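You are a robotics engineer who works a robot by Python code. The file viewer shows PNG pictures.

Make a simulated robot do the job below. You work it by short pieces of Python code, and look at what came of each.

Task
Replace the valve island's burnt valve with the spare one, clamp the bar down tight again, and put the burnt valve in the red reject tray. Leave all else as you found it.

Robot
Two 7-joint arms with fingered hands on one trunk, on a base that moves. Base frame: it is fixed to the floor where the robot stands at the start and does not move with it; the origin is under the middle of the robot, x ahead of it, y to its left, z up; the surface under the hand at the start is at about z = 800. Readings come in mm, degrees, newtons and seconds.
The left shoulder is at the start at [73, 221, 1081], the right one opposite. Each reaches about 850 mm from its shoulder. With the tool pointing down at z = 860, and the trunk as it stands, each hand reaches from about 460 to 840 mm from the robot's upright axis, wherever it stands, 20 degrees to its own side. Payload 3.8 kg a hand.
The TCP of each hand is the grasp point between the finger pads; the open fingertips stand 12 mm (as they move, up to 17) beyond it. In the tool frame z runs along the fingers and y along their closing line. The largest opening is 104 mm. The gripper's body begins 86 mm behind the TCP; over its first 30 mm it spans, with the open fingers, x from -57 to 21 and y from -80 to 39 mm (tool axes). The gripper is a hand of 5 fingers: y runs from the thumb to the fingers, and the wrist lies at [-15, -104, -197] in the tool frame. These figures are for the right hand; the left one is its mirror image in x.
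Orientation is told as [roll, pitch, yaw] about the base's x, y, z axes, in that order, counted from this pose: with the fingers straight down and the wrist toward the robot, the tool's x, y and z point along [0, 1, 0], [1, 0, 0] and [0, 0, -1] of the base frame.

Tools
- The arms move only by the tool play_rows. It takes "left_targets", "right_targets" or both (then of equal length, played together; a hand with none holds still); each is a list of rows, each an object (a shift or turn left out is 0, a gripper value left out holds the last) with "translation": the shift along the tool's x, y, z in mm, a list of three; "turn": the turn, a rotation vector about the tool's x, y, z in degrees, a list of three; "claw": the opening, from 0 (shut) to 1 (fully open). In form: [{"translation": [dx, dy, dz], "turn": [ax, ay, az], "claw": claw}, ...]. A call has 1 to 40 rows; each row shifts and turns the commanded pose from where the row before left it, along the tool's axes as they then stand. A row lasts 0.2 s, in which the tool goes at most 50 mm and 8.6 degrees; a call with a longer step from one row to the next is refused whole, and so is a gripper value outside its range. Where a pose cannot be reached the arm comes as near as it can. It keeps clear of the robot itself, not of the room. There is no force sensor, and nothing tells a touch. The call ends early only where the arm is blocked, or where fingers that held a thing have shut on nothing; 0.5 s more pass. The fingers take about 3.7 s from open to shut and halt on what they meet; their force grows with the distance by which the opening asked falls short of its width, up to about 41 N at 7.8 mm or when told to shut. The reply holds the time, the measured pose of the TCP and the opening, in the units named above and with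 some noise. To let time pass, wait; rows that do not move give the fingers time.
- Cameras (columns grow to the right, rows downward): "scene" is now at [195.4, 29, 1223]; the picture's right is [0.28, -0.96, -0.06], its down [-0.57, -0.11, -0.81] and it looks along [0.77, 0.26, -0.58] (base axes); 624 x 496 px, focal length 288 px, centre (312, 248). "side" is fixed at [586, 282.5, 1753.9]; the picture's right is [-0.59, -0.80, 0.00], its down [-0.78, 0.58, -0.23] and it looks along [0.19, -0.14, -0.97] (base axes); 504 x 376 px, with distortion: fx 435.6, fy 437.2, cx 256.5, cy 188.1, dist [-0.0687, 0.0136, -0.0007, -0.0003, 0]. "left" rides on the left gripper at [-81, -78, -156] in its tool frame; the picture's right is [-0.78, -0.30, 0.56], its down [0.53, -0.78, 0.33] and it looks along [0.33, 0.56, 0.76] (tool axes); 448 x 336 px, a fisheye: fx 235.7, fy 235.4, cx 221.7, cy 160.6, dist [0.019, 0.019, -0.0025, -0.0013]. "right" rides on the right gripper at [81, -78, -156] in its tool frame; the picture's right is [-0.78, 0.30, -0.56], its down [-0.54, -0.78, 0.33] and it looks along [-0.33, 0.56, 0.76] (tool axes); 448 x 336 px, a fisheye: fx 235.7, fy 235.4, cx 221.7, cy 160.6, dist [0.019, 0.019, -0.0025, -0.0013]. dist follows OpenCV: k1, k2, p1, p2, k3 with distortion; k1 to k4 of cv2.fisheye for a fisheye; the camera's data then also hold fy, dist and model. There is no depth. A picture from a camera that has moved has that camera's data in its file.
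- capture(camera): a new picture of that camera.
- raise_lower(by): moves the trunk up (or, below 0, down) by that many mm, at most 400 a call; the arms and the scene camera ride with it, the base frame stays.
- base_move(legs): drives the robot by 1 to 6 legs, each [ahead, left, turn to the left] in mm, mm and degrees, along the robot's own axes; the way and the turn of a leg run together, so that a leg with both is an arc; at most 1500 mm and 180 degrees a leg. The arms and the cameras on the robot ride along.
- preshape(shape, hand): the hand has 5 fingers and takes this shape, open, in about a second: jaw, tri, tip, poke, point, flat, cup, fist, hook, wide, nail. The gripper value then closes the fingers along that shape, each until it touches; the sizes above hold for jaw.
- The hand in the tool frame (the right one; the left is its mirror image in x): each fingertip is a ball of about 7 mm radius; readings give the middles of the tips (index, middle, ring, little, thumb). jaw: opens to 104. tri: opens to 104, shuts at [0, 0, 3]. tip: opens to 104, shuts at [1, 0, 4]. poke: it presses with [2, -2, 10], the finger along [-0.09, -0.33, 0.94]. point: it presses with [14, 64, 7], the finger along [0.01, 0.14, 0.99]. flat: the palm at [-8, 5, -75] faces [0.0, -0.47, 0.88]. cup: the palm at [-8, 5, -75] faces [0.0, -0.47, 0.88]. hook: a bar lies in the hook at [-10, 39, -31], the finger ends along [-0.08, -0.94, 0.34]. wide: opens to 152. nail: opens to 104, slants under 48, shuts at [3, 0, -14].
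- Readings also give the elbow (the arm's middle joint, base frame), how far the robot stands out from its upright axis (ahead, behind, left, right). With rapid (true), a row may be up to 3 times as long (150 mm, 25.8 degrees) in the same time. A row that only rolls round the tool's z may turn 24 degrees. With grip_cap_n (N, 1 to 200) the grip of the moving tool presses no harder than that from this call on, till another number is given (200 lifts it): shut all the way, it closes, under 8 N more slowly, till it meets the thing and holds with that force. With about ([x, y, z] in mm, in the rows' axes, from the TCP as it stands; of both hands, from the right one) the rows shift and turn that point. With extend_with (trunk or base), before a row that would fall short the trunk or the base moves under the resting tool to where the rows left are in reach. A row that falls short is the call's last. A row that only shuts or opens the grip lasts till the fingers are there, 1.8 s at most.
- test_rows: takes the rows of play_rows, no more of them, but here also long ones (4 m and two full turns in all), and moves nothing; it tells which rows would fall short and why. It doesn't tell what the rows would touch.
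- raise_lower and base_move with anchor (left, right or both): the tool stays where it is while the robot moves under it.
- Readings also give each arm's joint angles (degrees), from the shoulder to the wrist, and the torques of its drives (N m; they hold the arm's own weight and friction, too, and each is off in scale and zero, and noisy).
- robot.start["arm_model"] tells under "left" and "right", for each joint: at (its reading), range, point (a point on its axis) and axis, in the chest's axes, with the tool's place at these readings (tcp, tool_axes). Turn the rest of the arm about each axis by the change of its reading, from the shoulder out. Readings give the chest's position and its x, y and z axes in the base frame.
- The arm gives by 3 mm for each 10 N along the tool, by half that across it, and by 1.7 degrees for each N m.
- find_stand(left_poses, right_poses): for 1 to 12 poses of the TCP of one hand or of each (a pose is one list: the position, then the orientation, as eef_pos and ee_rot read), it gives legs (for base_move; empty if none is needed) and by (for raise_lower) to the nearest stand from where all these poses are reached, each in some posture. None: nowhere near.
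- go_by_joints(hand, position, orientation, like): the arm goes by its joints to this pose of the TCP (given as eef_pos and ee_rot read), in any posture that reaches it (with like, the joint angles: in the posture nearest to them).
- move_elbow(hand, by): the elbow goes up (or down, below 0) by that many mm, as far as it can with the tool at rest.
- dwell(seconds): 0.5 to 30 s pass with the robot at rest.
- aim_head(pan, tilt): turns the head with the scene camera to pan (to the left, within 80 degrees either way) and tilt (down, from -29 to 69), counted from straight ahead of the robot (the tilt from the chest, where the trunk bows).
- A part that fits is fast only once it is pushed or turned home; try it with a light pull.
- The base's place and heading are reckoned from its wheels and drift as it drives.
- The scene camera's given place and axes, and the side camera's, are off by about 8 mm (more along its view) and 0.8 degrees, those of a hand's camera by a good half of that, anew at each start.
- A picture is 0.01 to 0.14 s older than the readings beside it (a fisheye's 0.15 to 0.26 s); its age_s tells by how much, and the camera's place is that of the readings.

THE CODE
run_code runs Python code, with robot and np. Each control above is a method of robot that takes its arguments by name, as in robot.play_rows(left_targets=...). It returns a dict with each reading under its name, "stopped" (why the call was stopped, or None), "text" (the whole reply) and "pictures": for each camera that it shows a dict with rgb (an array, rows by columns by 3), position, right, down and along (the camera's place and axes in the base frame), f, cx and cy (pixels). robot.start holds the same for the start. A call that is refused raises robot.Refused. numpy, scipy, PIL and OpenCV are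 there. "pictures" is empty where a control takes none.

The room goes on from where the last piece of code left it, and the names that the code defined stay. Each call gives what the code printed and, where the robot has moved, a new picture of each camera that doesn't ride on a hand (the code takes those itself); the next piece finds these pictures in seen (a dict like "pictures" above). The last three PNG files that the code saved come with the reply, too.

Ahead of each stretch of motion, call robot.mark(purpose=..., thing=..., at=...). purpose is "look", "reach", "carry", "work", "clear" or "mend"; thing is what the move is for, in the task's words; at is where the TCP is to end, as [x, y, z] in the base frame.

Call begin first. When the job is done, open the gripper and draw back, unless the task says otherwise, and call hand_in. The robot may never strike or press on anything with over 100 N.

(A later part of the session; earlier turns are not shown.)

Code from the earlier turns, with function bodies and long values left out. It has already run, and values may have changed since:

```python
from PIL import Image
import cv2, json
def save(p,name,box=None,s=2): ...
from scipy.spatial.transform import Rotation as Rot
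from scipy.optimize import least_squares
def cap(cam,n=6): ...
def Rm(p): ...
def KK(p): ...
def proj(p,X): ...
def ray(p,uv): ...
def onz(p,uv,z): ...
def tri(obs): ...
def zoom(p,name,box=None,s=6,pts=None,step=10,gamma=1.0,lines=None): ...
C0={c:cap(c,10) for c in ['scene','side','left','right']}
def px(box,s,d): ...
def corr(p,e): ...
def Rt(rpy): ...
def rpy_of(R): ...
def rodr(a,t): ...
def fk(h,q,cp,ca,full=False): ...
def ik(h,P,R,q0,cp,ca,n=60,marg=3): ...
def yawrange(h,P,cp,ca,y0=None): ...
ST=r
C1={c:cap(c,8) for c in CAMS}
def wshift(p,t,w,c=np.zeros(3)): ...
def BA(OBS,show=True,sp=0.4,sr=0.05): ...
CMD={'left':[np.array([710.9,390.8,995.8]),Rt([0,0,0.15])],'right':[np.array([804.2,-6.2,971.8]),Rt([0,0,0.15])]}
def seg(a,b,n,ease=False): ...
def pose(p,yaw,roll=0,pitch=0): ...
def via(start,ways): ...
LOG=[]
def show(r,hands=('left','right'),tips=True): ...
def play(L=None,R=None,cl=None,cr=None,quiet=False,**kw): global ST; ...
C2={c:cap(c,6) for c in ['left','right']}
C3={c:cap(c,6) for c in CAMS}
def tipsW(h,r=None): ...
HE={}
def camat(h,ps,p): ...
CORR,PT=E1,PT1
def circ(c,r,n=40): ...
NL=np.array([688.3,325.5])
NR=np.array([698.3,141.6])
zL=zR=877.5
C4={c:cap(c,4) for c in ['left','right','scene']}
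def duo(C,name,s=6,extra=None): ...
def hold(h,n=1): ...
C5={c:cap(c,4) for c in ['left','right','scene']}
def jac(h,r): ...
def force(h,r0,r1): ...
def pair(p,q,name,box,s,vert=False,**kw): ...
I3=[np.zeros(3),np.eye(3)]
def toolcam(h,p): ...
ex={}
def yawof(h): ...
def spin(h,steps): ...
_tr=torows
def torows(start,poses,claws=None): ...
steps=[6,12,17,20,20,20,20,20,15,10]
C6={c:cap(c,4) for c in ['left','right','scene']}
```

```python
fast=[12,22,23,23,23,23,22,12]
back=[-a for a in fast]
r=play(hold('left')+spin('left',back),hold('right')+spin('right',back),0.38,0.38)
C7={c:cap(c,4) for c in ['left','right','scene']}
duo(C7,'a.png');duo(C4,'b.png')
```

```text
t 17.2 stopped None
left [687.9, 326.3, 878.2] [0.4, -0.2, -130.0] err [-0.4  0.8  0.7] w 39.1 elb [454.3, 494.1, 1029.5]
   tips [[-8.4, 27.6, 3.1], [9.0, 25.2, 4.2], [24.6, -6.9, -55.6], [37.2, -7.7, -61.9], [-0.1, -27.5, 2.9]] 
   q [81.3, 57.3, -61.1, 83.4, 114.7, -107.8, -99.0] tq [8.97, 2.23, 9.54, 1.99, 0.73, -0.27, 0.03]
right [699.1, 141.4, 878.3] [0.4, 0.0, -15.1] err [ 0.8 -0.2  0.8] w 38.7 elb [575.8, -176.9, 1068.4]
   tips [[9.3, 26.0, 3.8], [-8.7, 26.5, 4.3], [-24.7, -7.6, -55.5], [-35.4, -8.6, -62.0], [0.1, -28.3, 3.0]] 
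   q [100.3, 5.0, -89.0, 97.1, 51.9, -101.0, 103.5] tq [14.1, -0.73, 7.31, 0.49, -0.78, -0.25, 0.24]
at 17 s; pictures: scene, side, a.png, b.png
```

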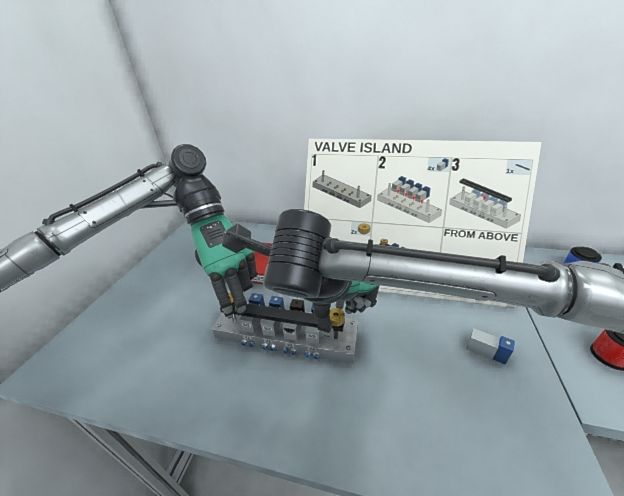

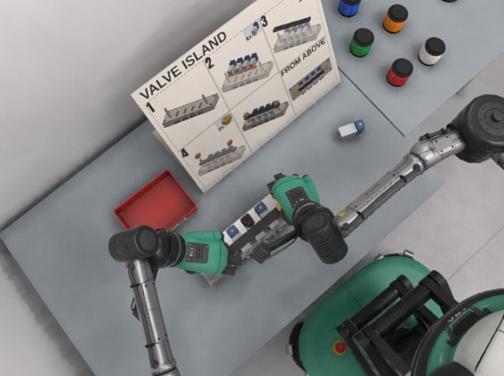

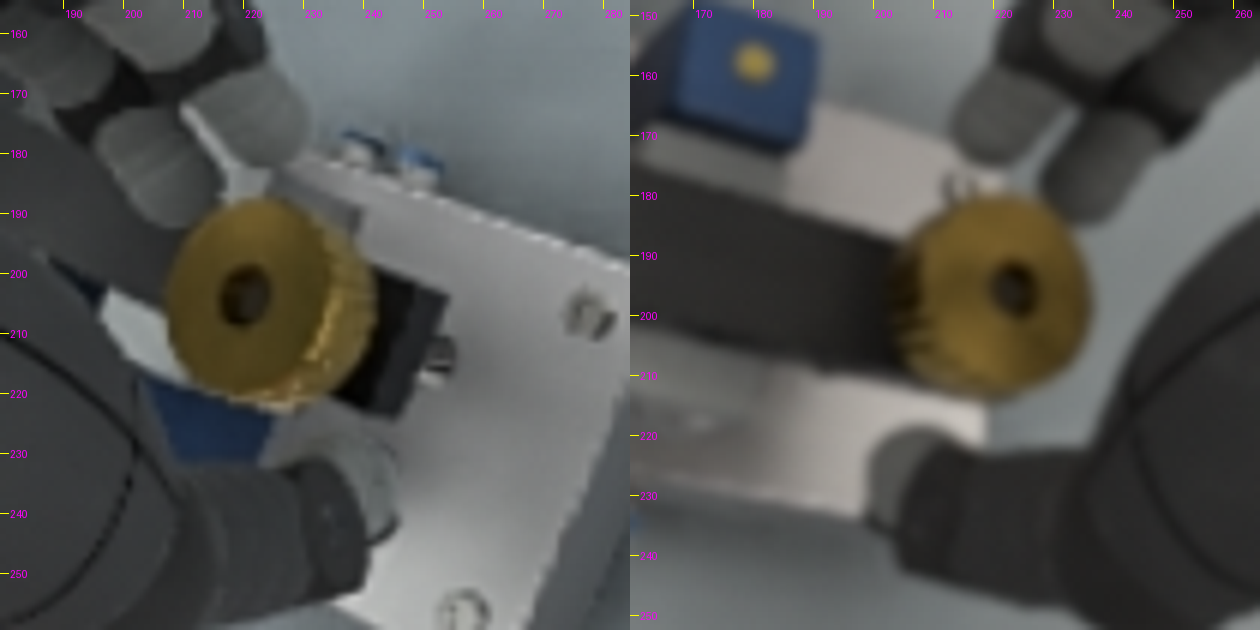

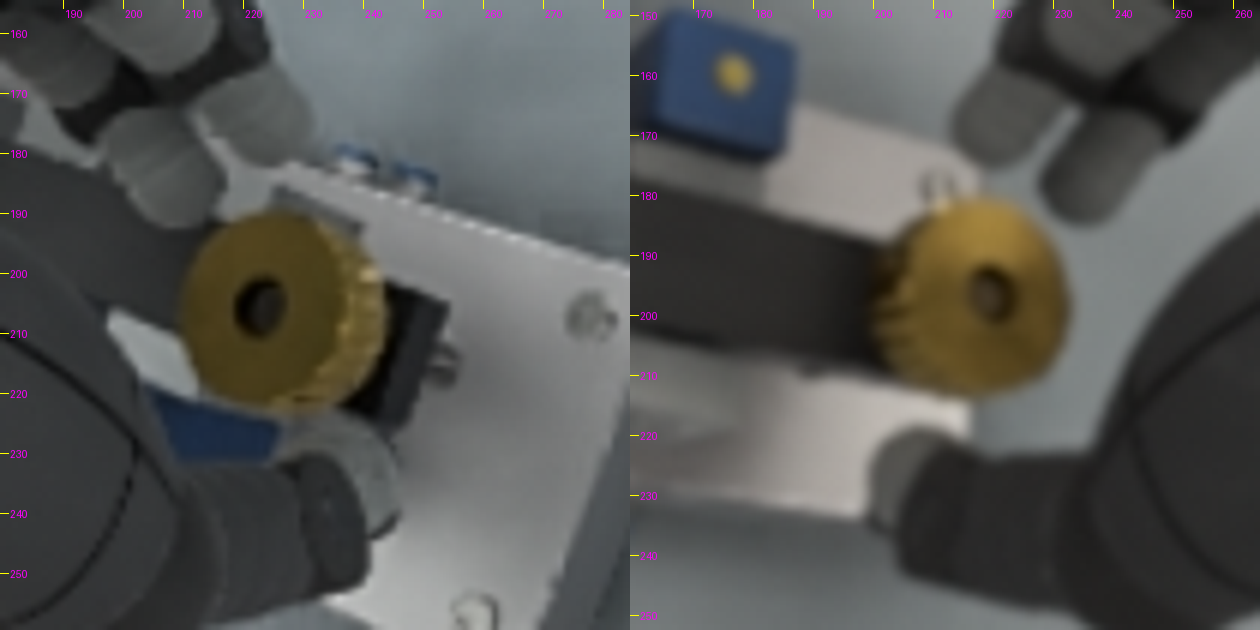

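```python
from scipy.ndimage import map_coordinates, gaussian_filter
IC=np.r_[(PT['nutL'][:2]+PT['nutR'][:2])/2,822.6]
dv=PT['led1']-PT['led4']; IY=np.degrees(np.arctan2(-dv[0],dv[1])); dv=PT['FL']-PT['FR']; print(IY,np.degrees(np.arctan2(-dv[0],dv[1])))
IY=3.1
def Rz(a): return Rot.from_euler('z',a,degrees=True).as_matrix()
IR=Rz(IY)
i2w=lambda X:np.array(X,float)@IR.T+IC
w2i=lambda X:(np.array(X,float)-IC)@IR
for k in PT: print(k,w2i(PT[k]),end='; ')
D=dict(bx0=-25.2,bx1=45.4,by=124.8,vx0=-19.5,vx1=19,vy=11,vz=28,cx1=38.3,cy=11,cz=38.5,barx=10,bary=103,barz=36,nr=13.8,nz=56.5,nk=11,sy=92.05,pitch=38.0)
def vboxes(D,y=0): return [((D['vx0'],y-D['vy'],0),(D['vx1'],y+D['vy'],D['vz'])),((D['vx1'],y-D['cy'],0),(D['cx1'],y+D['cy'],D['cz']))]
def boxes(D,bar=True,valves=(0,1,2,3)):
    B=[((D['bx0'],-D['by'],-25),(D['bx1'],D['by'],0))]
    for i in valves: B+=vboxes(D,(1.5-i)*D['pitch'])
    if bar: B.append(((-D['barx'],-D['bary'],D['vz']),(D['barx'],D['bary'],D['barz'])))
    return np.array(B,float)
def boxsamples(B,ds=2.5):
    # (box index, fractions, direction)
    out=[]
    for j,(lo,hi) in enumerate(B):
        for ax in range(3):
            o=[a for a in range(3) if a!=ax]; Ln=hi[ax]-lo[ax]
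            if Ln<6: continue
            for u in (0,1):
                for v in (0,1):
                    for t in np.linspace(3/Ln,1-3/Ln,max(2,int((Ln-6)/ds))):
                        f=np.zeros(3);f[ax]=t;f[o[0]]=u;f[o[1]]=v; out.append((j,*f,ax))
    return np.array(out)
def bpts(B,Sm):
    j=Sm[:,0].astype(int); return B[j,0]+(B[j,1]-B[j,0])*Sm[:,1:4],np.eye(3)[Sm[:,4].astype(int)]
def visible(X,c,B,m=0.15):
    d=c-X; vis=np.ones(len(X),bool); d=np.where(np.abs(d)<1e-9,1e-9,d)
    for lo,hi in B:
        t0=(lo+m-X)/d;t1=(hi-m-X)/d
        a=np.minimum(t0,t1).max(1);b=np.maximum(t0,t1).min(1)
        vis&=~((a<b)&(b>0)&(a<1))
    return vis
def search(p,q,Xw,Tw,rng=3,thr=5,mask=None,img=None):
    uv=proj(q,Xw); t=proj(q,Xw+Tw*.5)-uv; ln=np.linalg.norm(t,axis=1); t/=ln[:,None]; n=np.stack([-t[:,1],t[:,0]],1)
    im=p['rgb'] if img is None else img; H,W=im.shape[:2]; s=np.arange(-rng-.5,rng+.51,.25)
    prof=0
    for k in (-.8,0,.8):
        g=uv[:,None]+t[:,None]*k+n[:,None]*s[None,:,None]
        prof=prof+np.stack([map_coordinates(im[...,c],[g[...,1],g[...,0]],order=1,mode='nearest') for c in range(im.shape[2])],-1)/3
    G=np.sqrt(((prof[:,4:]-prof[:,:-4])**2).mean(-1)); ss=s[2:-2]
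    G=gaussian_filter(G,(0,1.2)); Gw=G*np.exp(-ss**2/(2*(rng*.9)**2)); i=Gw.argmax(1); ar=np.arange(len(i))
    for _ in range(4):
        i=np.clip(i,1,len(ss)-2); i=i+(G[ar,i+1]>G[ar,i]).astype(int)-(G[ar,i-1]>G[ar,i]).astype(int)
    ok=(i>0)&(i<len(ss)-1); i=np.clip(i,1,len(ss)-2)
    a,b,c=G[ar,i-1],G[ar,i],G[ar,i+1]; off=ss[i]+.25*np.clip(.5*(a-c)/np.minimum(a-2*b+c,-1e-9),-1,1)
    ok&=(b>thr)&(uv[:,0]>4)&(uv[:,0]<W-5)&(uv[:,1]>4)&(uv[:,1]<H-5)&(ln>0.08)
    if mask is not None: ok&=~mask[np.clip(uv[:,1].round().astype(int),0,H-1),np.clip(uv[:,0].round().astype(int),0,W-1)]
    return uv+n*off[:,None],n,ok,b
def polymask(polys,shape=(336,448)):
    m=np.zeros(shape,np.uint8)
    for pl in polys: cv2.fillPoly(m,[np.array(pl,np.int32)],1)
    return m>0
hl=[(0,198),(45,200),(90,148),(130,117),(160,115),(205,128),(230,155),(238,185),(215,196),(190,185),(172,180),(205,205),(215,220),(245,220),(252,245),(240,262),(200,274),(145,245),(110,300),(110,336),(0,336)]
HM={'left':polymask([hl]),'right':polymask([[(443-u,v-7) for u,v in hl[:-2]]+[(333,336),(448,336),(448,191)]]),'scene':None,'side':None}
def nutocc(D,hL=0,hR=0): return [np.array([(-13,s*92-13,36),(13,s*92+13,D['nz']+h)]) for s,h in ((1,hL),(-1,hR))]
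def locate(h,p,bar=True,valves=(0,1,2,3),occ=None,usebar=False,mask=None,name=None,box=None,s=4,ret=False,rngs=(5,3,2,1.5),e0=None):
    B=boxes(D,bar,valves); Sm=boxsamples(B)
    if bar and not usebar: Sm=Sm[Sm[:,0]<len(B)-1]
    Sm=Sm[~((Sm[:,3]==0)&(Sm[:,0]<len(B)-(1 if bar else 0)))]
    q0=corr(p,CORR[h]); X,T=bpts(B,Sm)
    v=visible(X,w2i(q0['position']),list(B)+(nutocc(D) if occ is None else occ)); Sm=Sm[v]; Xw=i2w(X[v]); Tw=T[v]@IR.T
    mk=HM[h] if mask is None else (mask if HM[h] is None else mask|HM[h])
    e=np.zeros(6) if e0 is None else e0
    for rng in rngs:
        uv,n,ok,g=search(p,corr(q0,e),Xw,Tw,rng,4,mk); w=np.minimum(g/15,1)[ok]
        f=lambda e:np.r_[((proj(corr(q0,e),Xw[ok])-uv[ok])*n[ok]).sum(1)*w/(0.25*rng),e/[1.5,1.5,1.5,.6,.6,.6]*.7]
        e=least_squares(f,e,loss='cauchy').x
    q=corr(q0,e); res=((proj(q,Xw[ok])-uv[ok])*n[ok]).sum(1); q['e']=e; q['fit']=(int(ok.sum()),round(float(np.median(np.abs(res))),2))
    if name: zoom(p,name,box,s,pts=proj(q,Xw[ok]),step=20)
    return (q,(q0,e,Sm[ok],uv[ok],n[ok],w)) if ret else q
views=[('left',C0['left']),('right',C0['right']),('left',C1['left']),('scene',C1['scene']),('left',C2['left']),('right',C2['right']),('right',C3['right']),('left',C3['left']),('right',C4['right']),('side',C0['side'])]
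keys=['bx0','bx1','by','vx0','vx1','vy','vz','cx1','cy','cz','barx','bary','barz']
for it in range(3):
    dat=[locate(h,p,usebar=True,ret=True) for h,p in views]
    def f(x):
        d=dict(D); d.update(zip(keys,x[:len(keys)])); B=boxes(d); r=[]
        for j,(q,(q0,e,Sm,uv,n,w)) in enumerate(dat):
            e=x[len(keys)+6*j:len(keys)+6*j+6]
            r+=[((proj(corr(q0,e),i2w(bpts(B,Sm)[0]))-uv)*n).sum(1)*w/.35,e/[1.5,1.5,1.5,.6,.6,.6]]
        return np.concatenate(r)
    s_=least_squares(f,np.r_[[D[k] for k in keys],np.concatenate([d[1][1] for d in dat])],loss='cauchy',max_nfev=12)
    D.update(zip(keys,s_.x[:len(keys)])); print('\n',{k:round(float(v),1) for k,v in D.items()})
for q,_ in dat: print(q['e'],q['fit'])
locate('left',C2['left'],usebar=True,name='a.png',box=(200,50,340,250),s=5)
q=locate('right',C7['right'],name='b.png',box=(0,90,260,260),s=5);print(q['e'],q['fit'])
q=locate('left',C7['left'],name='c.png',box=(160,150,320,290),s=6);print(q['e'],q['fit'])
```

```text
3.161042504543503 2.969269554712613
nutL [ 0.1  92.08 56.18]; nutR [ -0.1  -92.08  56.79]; led1 [28.94 57.1  39.83]; led2 [29.07 19.06 39.75]; led3 [ 29.09 -19.    39.53]; led4 [ 29.06 -57.03  39.72]; FL [-25.17 124.62  -0.53]; FR [ -25.74 -124.83    0.29]; BR [  45.73 -124.42    0.37]; sFL [-15.63 114.96   0.99]; sFR [ -15.97 -114.83    2.08]; sBR [  36.12 -115.03    1.82]; bFL [-23.98 125.17 -25.02]; bFR [ -25.12 -124.14  -24.59]; post [143.52  12.54 -19.64]; sp [  33.71 -353.75   13.98]; BL [ 45.19 124.76   0.94]; sBL [ 36.2  115.55   2.52]; 
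 {'bx0': -26.3, 'bx1': 44.5, 'by': 124.6, 'vx0': -19.4, 'vx1': 19.1, 'vy': 11.2, 'vz': 29.2, 'cx1': 36.9, 'cy': 10.5, 'cz': 37.3, 'barx': 10.0, 'bary': 104.4, 'barz': 37.1, 'nr': 13.8, 'nz': 56.5, 'nk': 11.0, 'sy': 92.0, 'pitch': 38.0}

 {'bx0': -26.2, 'bx1': 44.9, 'by': 124.7, 'vx0': -19.3, 'vx1': 19.2, 'vy': 11.2, 'vz': 31.0, 'cx1': 37.1, 'cy': 10.4, 'cz': 38.3, 'barx': 9.8, 'bary': 105.6, 'barz': 39.7, 'nr': 13.8, 'nz': 56.5, 'nk': 11.0, 'sy': 92.0, 'pitch': 38.0}

 {'bx0': -26.2, 'bx1': 45.0, 'by': 124.7, 'vx0': -19.3, 'vx1': 19.2, 'vy': 11.2, 'vz': 31.3, 'cx1': 37.1, 'cy': 10.4, 'cz': 38.5, 'barx': 9.8, 'bary': 105.7, 'barz': 40.1, 'nr': 13.8, 'nz': 56.5, 'nk': 11.0, 'sy': 92.0, 'pitch': 38.0}
[ 0.42  4.42  1.82 -0.64 -0.21 -0.2 ] (605, 0.14)
[-3.    2.27 -0.95 -0.3  -0.16 -0.17] (505, 0.17)
[-0.76 -3.55  1.96  0.4  -0.33 -0.57] (614, 0.18)
[-1.59  1.58 -1.7  -0.19 -0.14  0.19] (649, 0.18)
[-0.48 -0.59  0.21  0.67  0.09  0.68] (595, 0.17)
[-0.48 -2.27 -0.38  0.42 -0.13  0.46] (463, 0.2)
[-0.05 -1.51  0.65  0.47  0.18  0.24] (506, 0.23)
[-0.59  0.35 -0.25 -0.06  0.12  0.9 ] (151, 0.13)
[ 2.01 -3.11 -3.11  0.41  0.3   0.24] (472, 0.19)
[ -9.36 -12.96   1.6    0.83  -0.56   0.15] (570, 0.13)
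[ 2.25  1.4  -0.15 -0.57  0.98  1.81] (357, 0.21)
[ 0.44  0.03 -0.86 -0.03  0.52  1.2 ] (76, 0.16)
at 17 s; pictures: a.png, b.png, c.png
```

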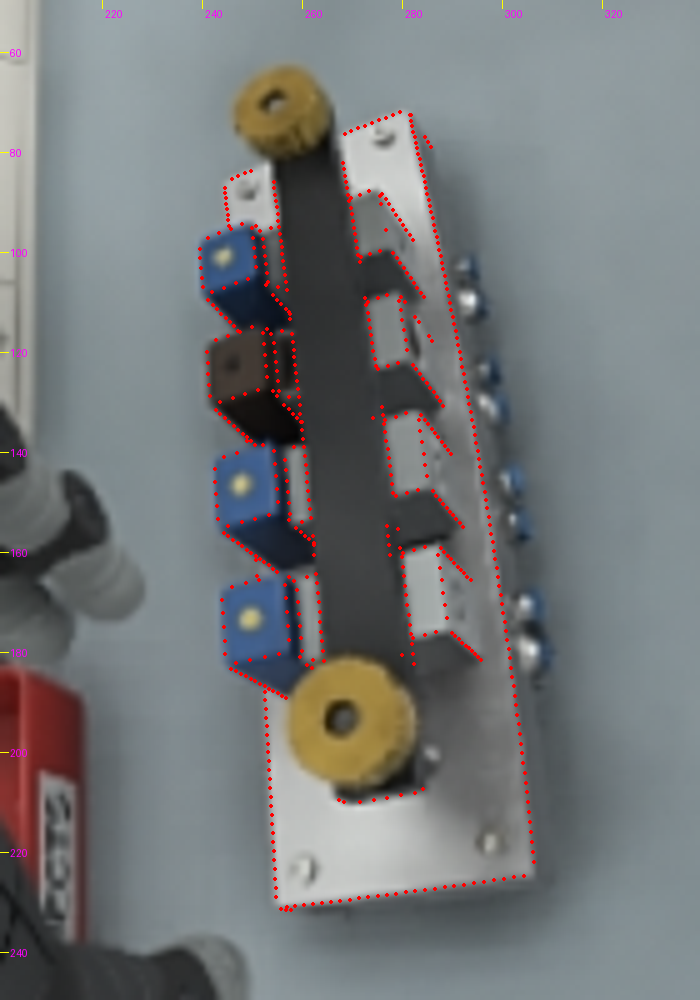

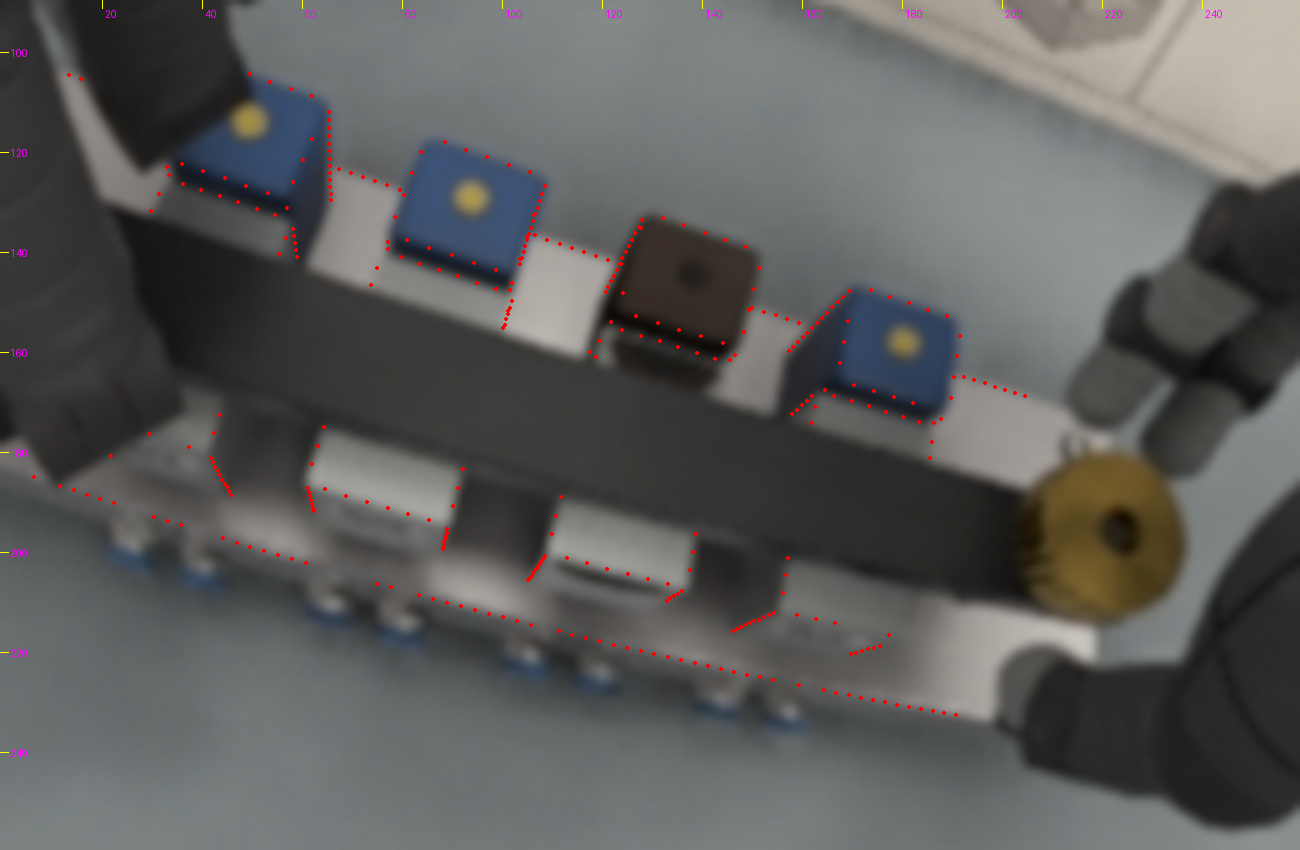

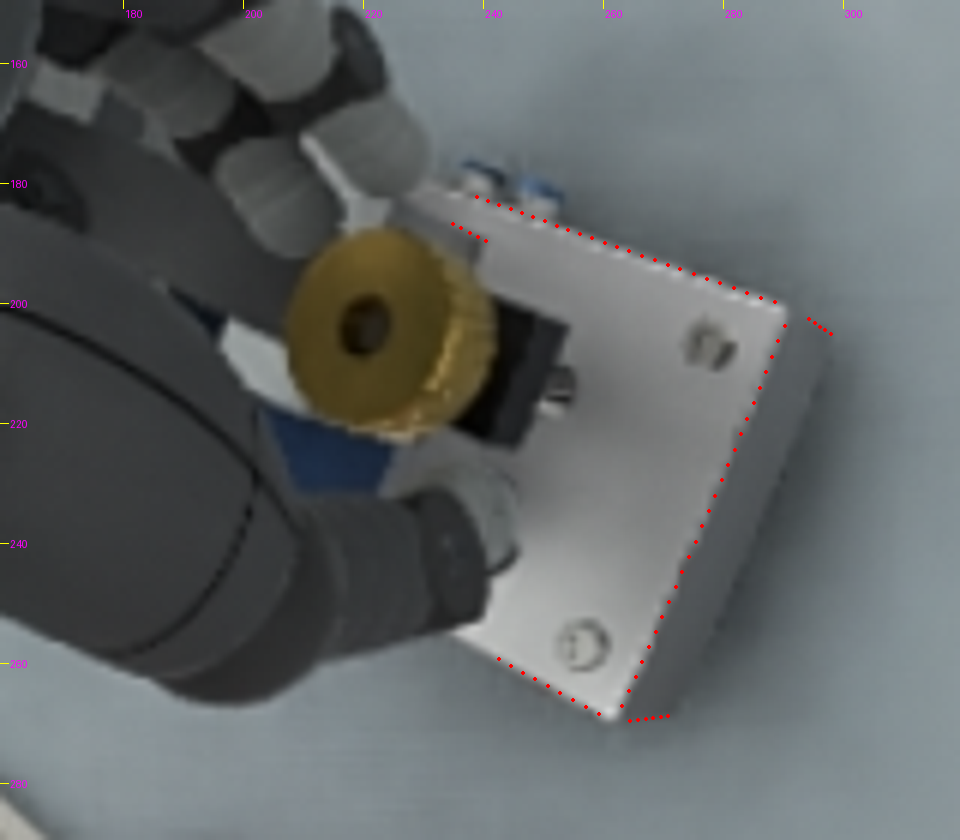

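```python
def brass(p):
    a=p['rgb']; return np.clip((a[...,0]-a[...,2])/(a.sum(2)+30)*400,-10,100)[...,None]
def nutfit(p,q,c0,axis=np.array([0,0,1.]),name=None):
    # returns the pixel of the centre of the nut's top face (depth kept)
    c0=np.array(c0,float); d=c0-q['position']; d-=axis*(d@axis); d/=np.linalg.norm(d); e2=np.cross(axis,d)
    a=np.radians(np.r_[np.arange(-85,86,6),np.arange(115,246,8)]); low=np.abs(a)>1.6
    U=np.cos(a)[:,None]*d+np.sin(a)[:,None]*e2; T=np.cross(axis,U); X=U*D['nr']-axis*np.where(low,10.0,0.5)[:,None]
    x=np.zeros(2); im=brass(p)
    for rng in (6,4,2,1.5):
        uv,n,ok,g=search(p,q,c0+X+x[0]*d+x[1]*e2,T,rng,8,img=im)
        f=lambda x:((proj(q,c0+X[ok]+x[0]*d+x[1]*e2)-uv[ok])*n[ok]).sum(1)/(.25*rng)
        x=least_squares(f,x,loss='cauchy').x
    c=c0+x[0]*d+x[1]*e2; u=proj(q,c)[0]
    if name: zoom(p,name,(u[0]-30,u[1]-30,u[0]+30,u[1]+30),12,pts=np.vstack([proj(q,c+X[ok]),u]))
    return u
def nuth(h,p,h0=0,which=None,**kw):
    q=locate(h,p,occ=nutocc(D,h0,h0),**kw); s=1 if (which or h)=='left' else -1
    u=nutfit(p,q,i2w([0,s*D['sy'],D['nz']+h0])); o,d=ray(q,u); o=w2i(o); d=d@IR
    t=((np.array([0,s*D['sy']])-o[:2])@d[:2])/(d[:2]@d[:2]); X=o+t*d
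    return np.round(X-[0,s*D['sy'],D['nz']],2),u,q['fit']
for nm,C in [('C3',C3),('C4',C4),('C5',C5),('C6',C6),('C7',C7)]:
    print(nm,[nuth(h,C[h]) for h in ['left','right']])
```

```text
C3 [(array([ 0.08, -0.  ,  3.12]), array([239.92, 210.48]), (108, 0.12)), (array([-0.54, -0.27,  1.74]), array([201.34, 204.88]), (383, 0.24))]
C4 [(array([-0.36, -0.01,  0.03]), array([223.01, 205.53]), (77, 0.1)), (array([ 0.47,  0.25, -1.23]), array([218.73, 196.09]), (354, 0.2))]
C5 [(array([-0.47, -0.02,  1.14]), array([219.78, 203.25]), (75, 0.11)), (array([ 0.76,  0.41, -0.07]), array([222.03, 192.84]), (376, 0.21))]
C6 [(array([ 0.7 , -0.22,  0.32]), array([220.21, 203.36]), (361, 0.27)), (array([0.1 , 0.01, 1.98]), array([222.76, 195.17]), (61, 0.12))]
C7 [(array([-0.15, -0.01,  2.24]), array([219.96, 203.1 ]), (76, 0.16)), (array([ 0.72,  0.41, -0.29]), array([222.37, 195.01]), (357, 0.21))]
at 17 s; pictures: none, as the robot has not moved
```

```python
def shifted(ps,d): return [[p+np.array(d,float),R_] for p,R_ in ps]
def cyc_rows(h,sgn,dz,first=False,fw=fast,op=0.37,cl=0.19,lift=0.0,dxy=(0,0)):
    P,R_=CMD[h]; ps=[];c=[]
    if not first:
        ps.append([P.copy(),R_]); c.append(op)
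        for a in [13,23,23.5,23.5,23.5,23.5,22,8]:
            R_=Rz(-sgn*a)@R_
            if a==8: P=P+[dxy[0],dxy[1],dz]
            ps.append([P.copy(),R_]); c.append(op)
    ps.append([P.copy(),R_]); c.append(cl)
    for a in fw:
        R_=Rz(sgn*a)@R_
        if a==8: P=P+[0,0,lift]
        ps.append([P.copy(),R_]); c.append(cl)
    return ps,c
FW=[13,23,23.5,23.5,23.5,23.5,22,8]
STROKES=[]
def cycle(sgn,dzl,dzr,first=False,capn=20,lift=0.0,fw=FW):
    L,cl=cyc_rows('left',sgn,dzl,first,fw,lift=lift);R,cr=cyc_rows('right',sgn,dzr,first,fw,lift=lift)
    r=play(L,R,cl,cr,quiet=True,grip_cap_n=capn)
    C={c:cap(c,3) for c in ['left','right','scene']}; STROKES.append((C,r))
    print('t',r['t'],r['stopped'])
    for h in ['left','right']:
        print('  ',h,'cmd z',round(CMD[h][0][2],1),nuth(h,C[h],CMD[h][0][2]-877.5),'w',r[h+'_grip_width'],r[h+'_joint torques'])
    return r,C
r,C=cycle(1,0,0,True,lift=1.6)
for i in range(2):
    if r['stopped']: break
    r,C=cycle(1,0,0,lift=0.8)
duo(C,'a.png'); zoom(C['scene'],'b.png',(195,265,375,375),6)
```

```text
t: 20.8
left_eef_pos: [688.4, 324.0, 877.4]
left_ee_rot: [-0.4, -0.1, 18.5]
left_grip_width: 23.8
left_shape: tri
left_fingertips: [[-9.4, 16.5, 2.6], [9.0, 18.9, 4.2], [24.6, -4.6, -66.2], [37.2, -6.6, -71.4], [0.1, -18.5, 2.2]]
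left_joint angles: [72.7, 79.6, -59.7, 133.0, 51.7, -81.2, 71.8]
left_joint torques: [6.52, 4.44, 10.42, 0.33, -0.88, -0.26, -0.03]
left_elbow: [356.9, 545.1, 1051.7]
right_eef_pos: [700.4, 142.2, 878.1]
right_ee_rot: [-0.3, -0.2, 133.5]
right_grip_width: 18.9
right_shape: tri
right_fingertips: [[11.3, 15.9, 3.8], [-7.9, 17.6, 4.3], [-24.7, -7.6, -55.5], [-35.4, -8.6, -62.0], [-0.2, -19.9, 4.7]]
right_joint angles: [95.6, 5.9, -79.4, 63.3, 115.3, -86.4, -76.5]
right_joint torques: [15.75, -0.49, 6.44, 0.93, 0.44, -0.15, 0.3]
right_elbow: [575.0, -181.6, 1049.9]
left joints allow a turn about the tool's z of: [230.0, -100.0]
right joints allow a turn about the tool's z of: [230.0, -50.0]
trunk travel left (down, up): [-165.0, 291.0]
robot x, y, heading: [211.7, 43.7, 0.1]
stands out: [633.0, 373.0, 574.0, 337.0]
chest position: [244.6, 40.5, 1087.9]
chest axes: [[0.9754, 0.0027, -0.2204], [-0.0028, 1.0, -0.0002], [0.2204, 0.0008, 0.9754]]
head pan, tilt: [16.4, 23.2]
stopped in row 8 (right hand): the held thing left the tool; the commanded pose is now the measured one
t 20.8 stopped in row 8 (right hand): the held thing left the tool; the commanded pose is now the measured one
   left cmd z 879.1 (array([ 0.54, -0.29,  1.27]), array([218.04, 203.31]), (389, 0.22)) w 23.8 [6.52, 4.44, 10.42, 0.33, -0.88, -0.26, -0.03]
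   right cmd z 879.1 (array([-0.12,  0.01,  1.7 ]), array([224.5 , 195.44]), (70, 0.13)) w 18.9 [15.75, -0.49, 6.44, 0.93, 0.44, -0.15, 0.3]
at 21 s; pictures: scene, side, a.png, b.png
```

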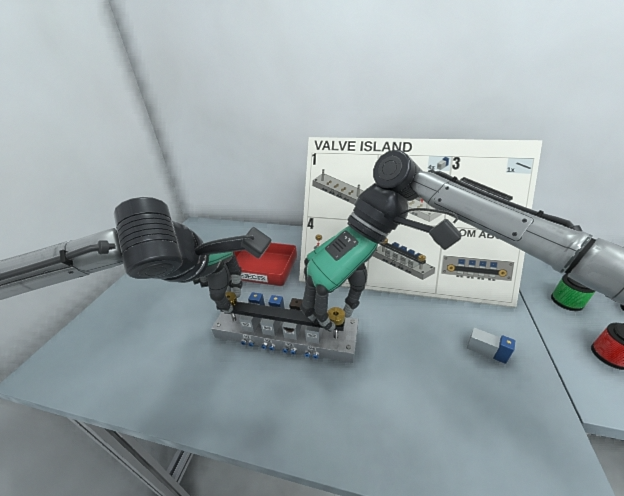

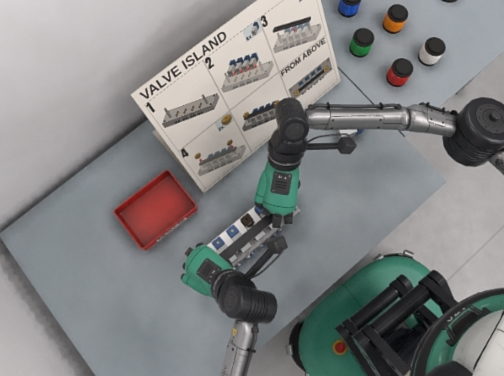

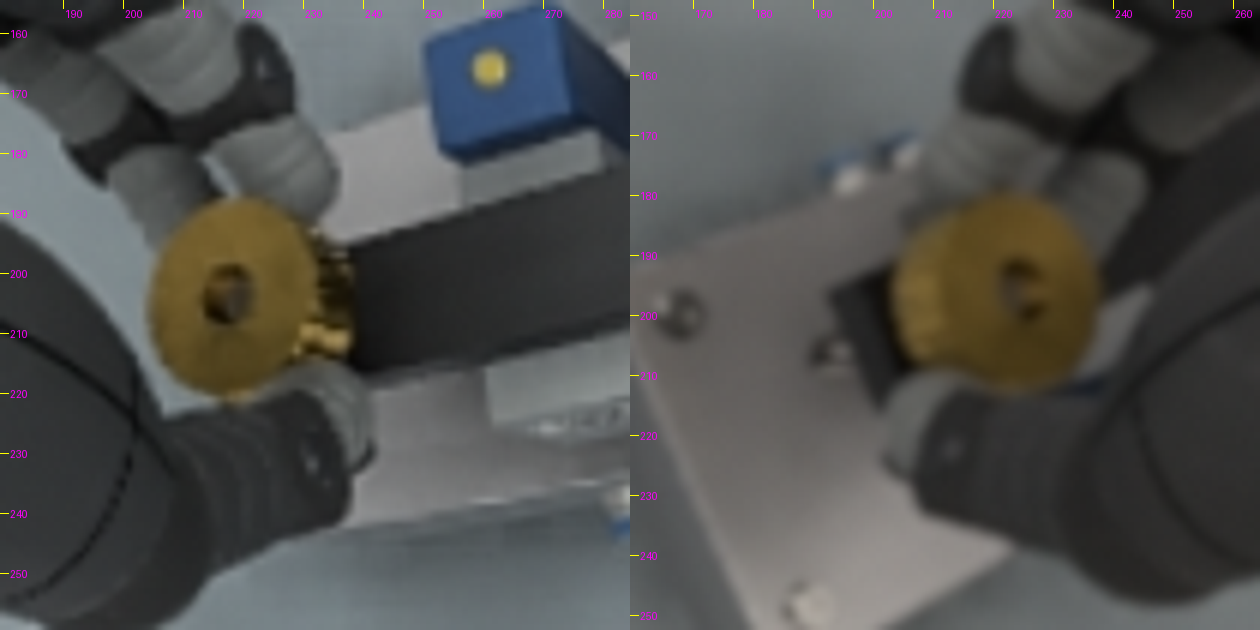

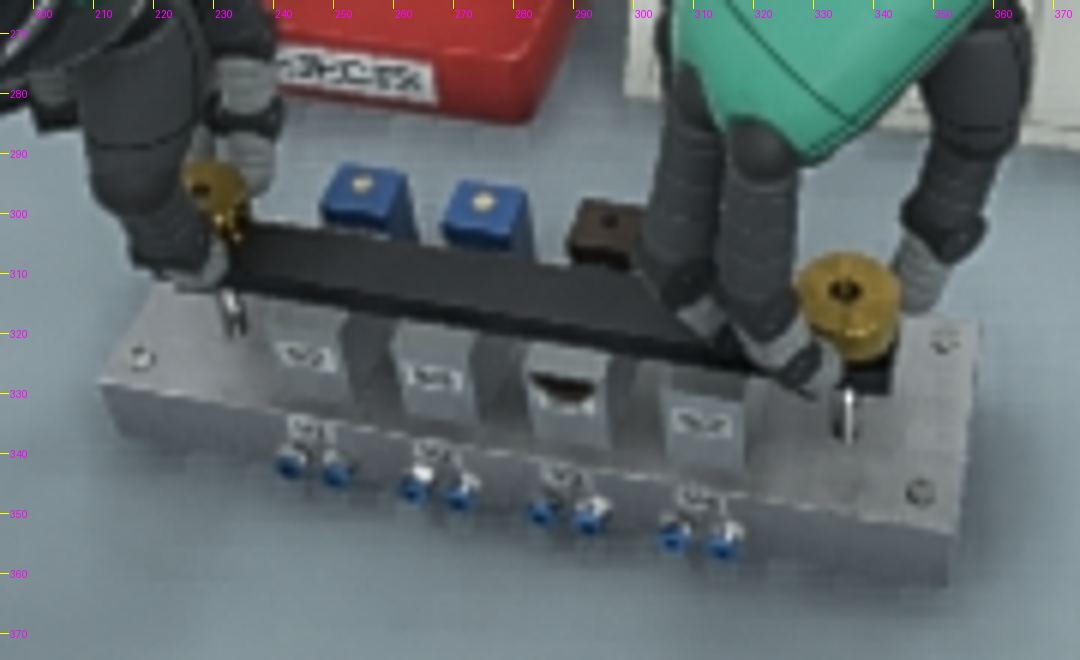

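```python
def campose(h,p):
    R_=Rm(p).T@HE[h][1]; return [p['position']-R_@HE[h][0],R_]
for h in ['left','right']:
    a=campose(h,C[h]); print(h,a[0],rpy_of(a[1]))
CMD['left']=[np.array([688.4,324.7,877.5]),Rt([-.3,-.1,18.5])]
CMD['right']=[np.array([699.8,142.2,878.0]),Rt([-.3,-.2,133.5])]
LOG.clear()
def cyc_rows(h,y0,y1,xy,z0,z1,op=0.37,cl=0.0,first=False):
    # open, swing to yaw y0 at height z0, close, turn to yaw y1 ending at height z1
    P,R_=CMD[h]; ps=[];c=[]
    def sw(P,R_,ya,yb,z,cv):
        sg=np.sign(yb-ya); rest=yb-ya-sg*7.5; w=np.array([13,23,23.5,23.5,23.5,23.5,22.5])
        for a in w/w.sum()*rest:
            R_=R_@Rz(-a); ps.append([P.copy(),R_]); c.append(cv)
        ps.append(pose([*xy,z],yb)); c.append(cv); return ps[-1]
    if not first:
        ps.append([P.copy(),R_]); c.append(op)
        P,R_=sw(P,R_,yawof(h),y0,z0,op)
    ps.append([P.copy(),R_]); c.append(cl)
    sw(P,R_,y0,y1,z1,cl)
    return ps,c
def unscrew(hL,hR,up=1.0,capn=20):
    L,cl=cyc_rows('left',-130,30,NL,878+hL,878+hL+up);R,cr=cyc_rows('right',-15,145,NR,878+hR,878+hR+up)
    r=play(L,R,cl,cr,quiet=True,grip_cap_n=capn)
    C={c:cap(c,3) for c in ['left','right','scene']}; STROKES.append((C,r))
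    print('t',r['t'],r['stopped'])
    for h,hh in [('left',hL),('right',hR)]:
        print('  ',h,'cmd z',round(CMD[h][0][2],1),'err',np.array(r[h+'_eef_pos'])-CMD[h][0],r[h+'_ee_rot'],nuth(h,C[h],hh),'w',r[h+'_grip_width'],r[h+'_joint torques'])
    print('   scene R',nuth('scene',C['scene'],hR,'right'))
    return r,C
for hh in (1.3,2.0):
    r,C=unscrew(hh,hh)
    if r['stopped']: break
duo(C,'a.png'); zoom(C['scene'],'b.png',(195,265,375,375),6)
```

```text
left [688.01 323.95 878.53] [-0.35 -0.24 18.65]
right [698.43 140.73 877.31] [ -0.21   0.08 133.33]
t 27.4 None
   left cmd z 880.3 err [1.5 1.2 0.6] [-0.1, -0.1, 29.8] (array([-1.09,  0.36, -1.93]), array([222.54, 205.15]), (217, 0.44)) w 18.1 [6.29, 2.43, 8.41, 1.95, -0.06, -0.03, 0.02]
   right cmd z 880.3 err [ 1.8  0.7 -1.2] [-0.7, -0.5, 144.7] (array([2.05, 0.28, 2.26]), array([223.66, 194.72]), (56, 0.11)) w 19.3 [15.47, -2.87, 7.03, 3.27, 2.09, -1.01, 0.47]
   scene R (array([ 0.08, -0.48,  0.55]), array([335.96, 313.44]), (415, 0.24))
t 34.1 None
   left cmd z 881.0 err [1.5 0.6 0.8] [0.2, -0.1, 29.9] (array([ 0.44, -0.13,  2.07]), array([221.27, 204.44]), (356, 0.25)) w 17.7 [6.55, 2.87, 9.18, 0.68, -0.69, 0.09, 0.02]
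   right cmd z 881.0 err [ 1.6  0.4 -1.2] [-0.4, -0.2, 144.9] (array([0.55, 0.07, 3.62]), array([223.19, 195.52]), (64, 0.11)) w 19.6 [15.8, -1.7, 5.4, 1.96, 1.34, -1.63, 0.58]
   scene R (array([-0.  ,  0.03,  1.14]), array([335.59, 313.57]), (406, 0.21))
at 34 s; pictures: scene, side, a.png, b.png
```

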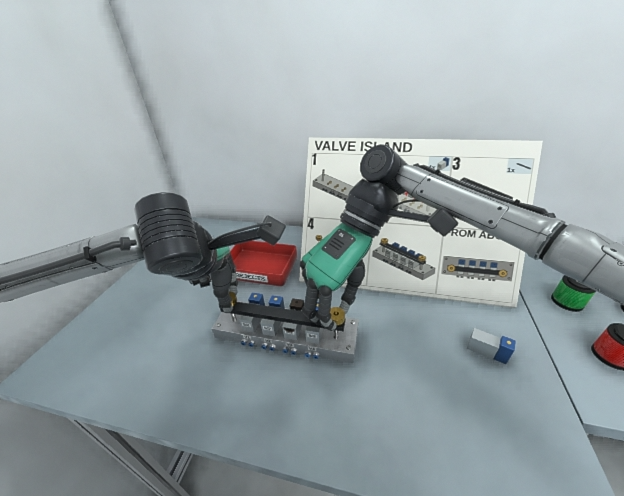

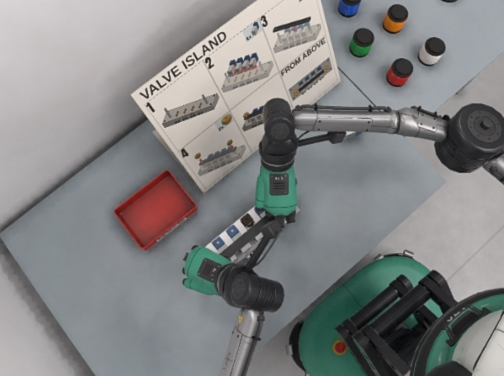

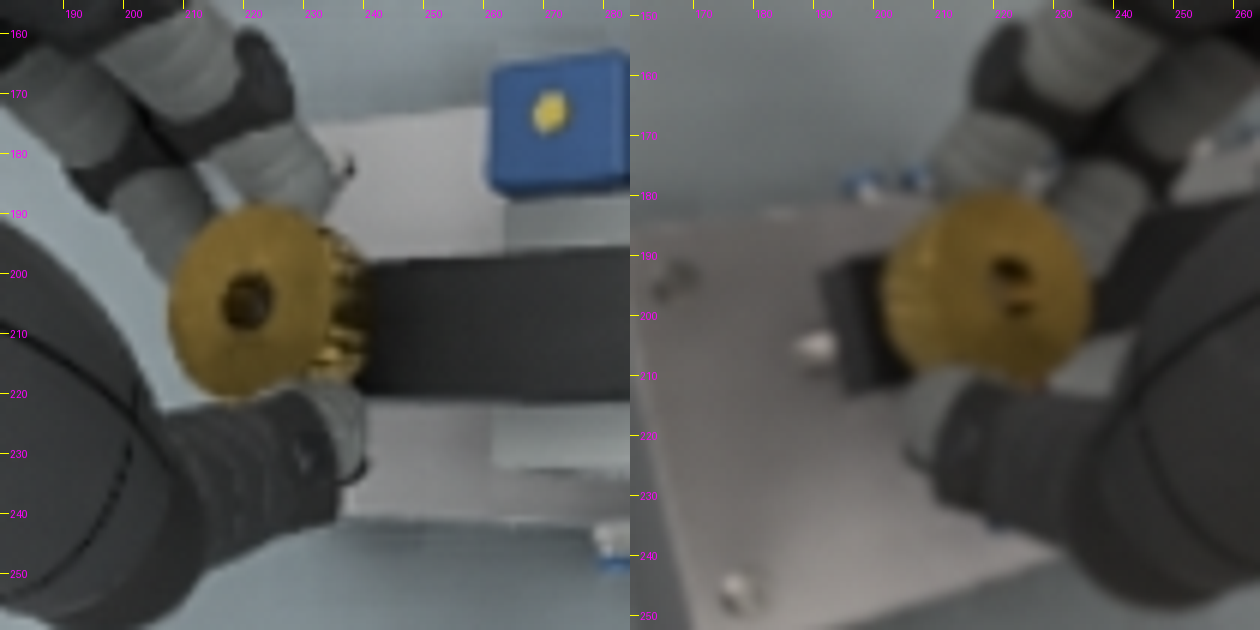

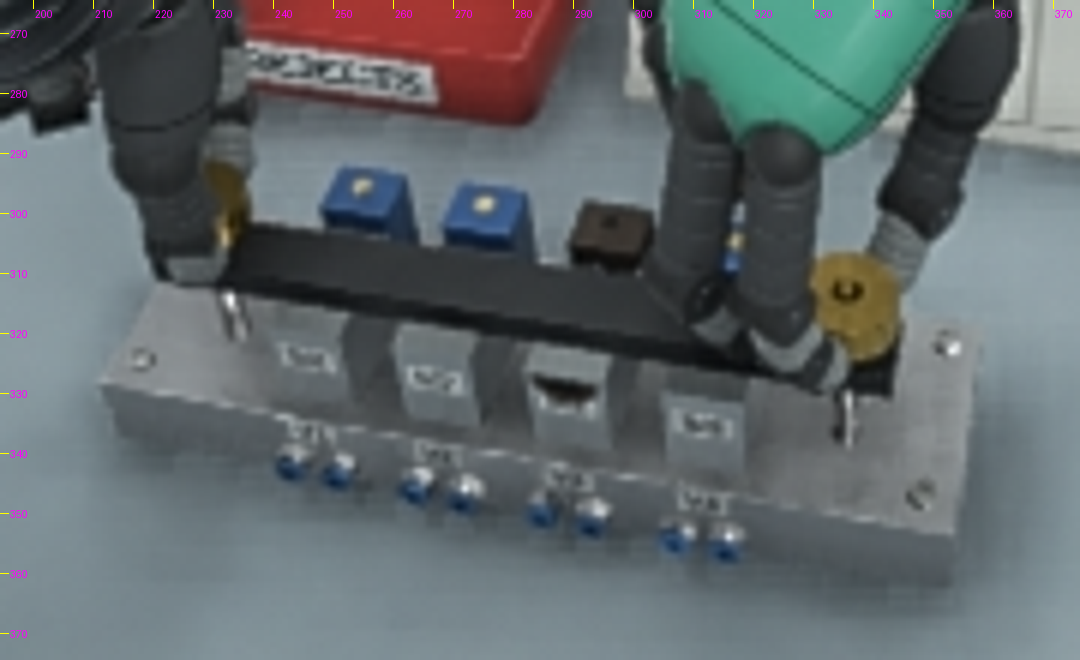

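```python
_loc=locate
def locate(h,p,**kw):
    if kw.get('e0') is None:
        bar=kw.get('bar',True);B=boxes(D,bar,kw.get('valves',(0,1,2,3))); Sm=boxsamples(B); Sm=Sm[Sm[:,3]>0]
        q0=corr(p,CORR[h]); X,T=bpts(B,Sm); occ=kw.get('occ'); v=visible(X,w2i(q0['position']),list(B)+(nutocc(D) if occ is None else occ))
        Xw=i2w(X[v]);uv=proj(q0,Xw);t=proj(q0,Xw+T[v]@IR.T)-uv;t/=np.linalg.norm(t,axis=1)[:,None];n=np.stack([-t[:,1],t[:,0]],1)
        g=gaussian_filter(p['rgb'],(.8,.8,0));gy,gx=np.gradient(g,axis=(0,1));H,W=g.shape[:2]
        ok=(uv[:,0]>10)&(uv[:,0]<W-11)&(uv[:,1]>10)&(uv[:,1]<H-11)
        for mk in (HM[h],kw.get('mask')):
            if mk is not None: ok&=~mk[np.clip(uv[:,1].astype(int),0,H-1),np.clip(uv[:,0].astype(int),0,W-1)]
        best=(-1,None)
        for rl in (-1.5,-.75,0,.75,1.5):
            u0=proj(corr(q0,np.array([0,0,0,0,0,rl])),Xw[ok])
            for du in range(-7,8):
                for dv in range(-7,8):
                    iu=np.clip((u0[:,0]+du).round().astype(int),0,W-1);iv=np.clip((u0[:,1]+dv).round().astype(int),0,H-1)
                    sc_=np.minimum(np.abs(gx[iv,iu]*n[ok,:1]+gy[iv,iu]*n[ok,1:]).mean(1),12).sum()*np.exp(-(du*du+dv*dv)/400)
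                    if sc_>best[0]: best=(sc_,np.array([0,0,0,-np.degrees(dv/p['f']),np.degrees(du/p['f']),rl]))
        kw['e0']=best[1]; kw.setdefault('rngs',(3,2,1.5,1.5))
    return _loc(h,p,**kw)
for C_ in [C6]+[s[0] for s in STROKES]: print(nuth('left',C_['left'])[::2],nuth('right',C_['right'])[::2],nuth('scene',C_['scene'],0,'right')[0])
CMD['left'][0]+=[1,.8,0]; CMD['right'][0]+=[.3,-.3,-1.5]
for hh in (2.0,2.55):
    r,C=unscrew(hh,hh,up=2.5)
    if r['stopped']: break
    if nuth('left',C['left'],hh)[0][2]>hh+1.6: break
duo(C,'a.png'); zoom(C['scene'],'b.png',(195,265,375,375),6)
```

```text
(array([ 0.7 , -0.22,  0.31]), (360, 0.26)) (array([0.1 , 0.02, 1.96]), (61, 0.12)) [-0.01  0.06 -0.37]
(array([ 0.41, -0.22,  1.49]), (388, 0.22)) (array([-0.31,  0.02,  1.86]), (69, 0.12)) [ 0.1  -0.6  -0.23]
(array([ 0.5 , -0.18,  1.25]), (361, 0.25)) (array([1.91, 0.26, 2.32]), (56, 0.11)) [ 0.07 -0.41  0.7 ]
(array([ 0.4 , -0.12,  2.14]), (352, 0.24)) (array([0.36, 0.05, 3.8 ]), (64, 0.12)) [-0.01  0.07  1.34]
t 40.6 None
   left cmd z 882.5 err [ 2.5  1.4 -1.2] [-0.3, -0.4, 30.0] (array([-0.35,  0.13, -0.42]), array([221.87, 204.88]), (252, 0.38)) w 15.9 [6.95, 2.03, 9.91, 3.18, 0.2, 0.12, 0.05]
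   right cmd z 882.5 err [ 3.8  2.7 -0.6] [-0.3, -0.2, 144.9] (array([2.03, 0.28, 3.65]), array([221.47, 195.22]), (62, 0.1)) w 18.3 [17.1, -1.15, 6.57, 1.74, 1.45, -1.16, 0.44]
   scene R (array([-0.03,  0.18,  1.56]), array([335.76, 312.92]), (405, 0.21))
t 47.2 None
   left cmd z 883.0 err [ 1.2   1.3  -0.95] [-0.4, -0.4, 30.0] (array([ 0.49, -0.17,  3.23]), array([221.5 , 203.97]), (373, 0.26)) w 18.0 [5.99, 2.26, 9.15, 2.88, 0.22, -0.01, 0.08]
   right cmd z 883.0 err [3.   1.7  0.25] [-0.4, -0.2, 144.9] (array([1.5 , 0.2 , 4.13]), array([221.82, 195.93]), (61, 0.1)) w 19.9 [16.86, -1.92, 6.31, 2.33, 1.64, -1.17, 0.48]
   scene R (array([-0.02,  0.12,  2.2 ]), array([335.54, 312.8 ]), (413, 0.22))
at 47 s; pictures: scene, side, a.png, b.png
```

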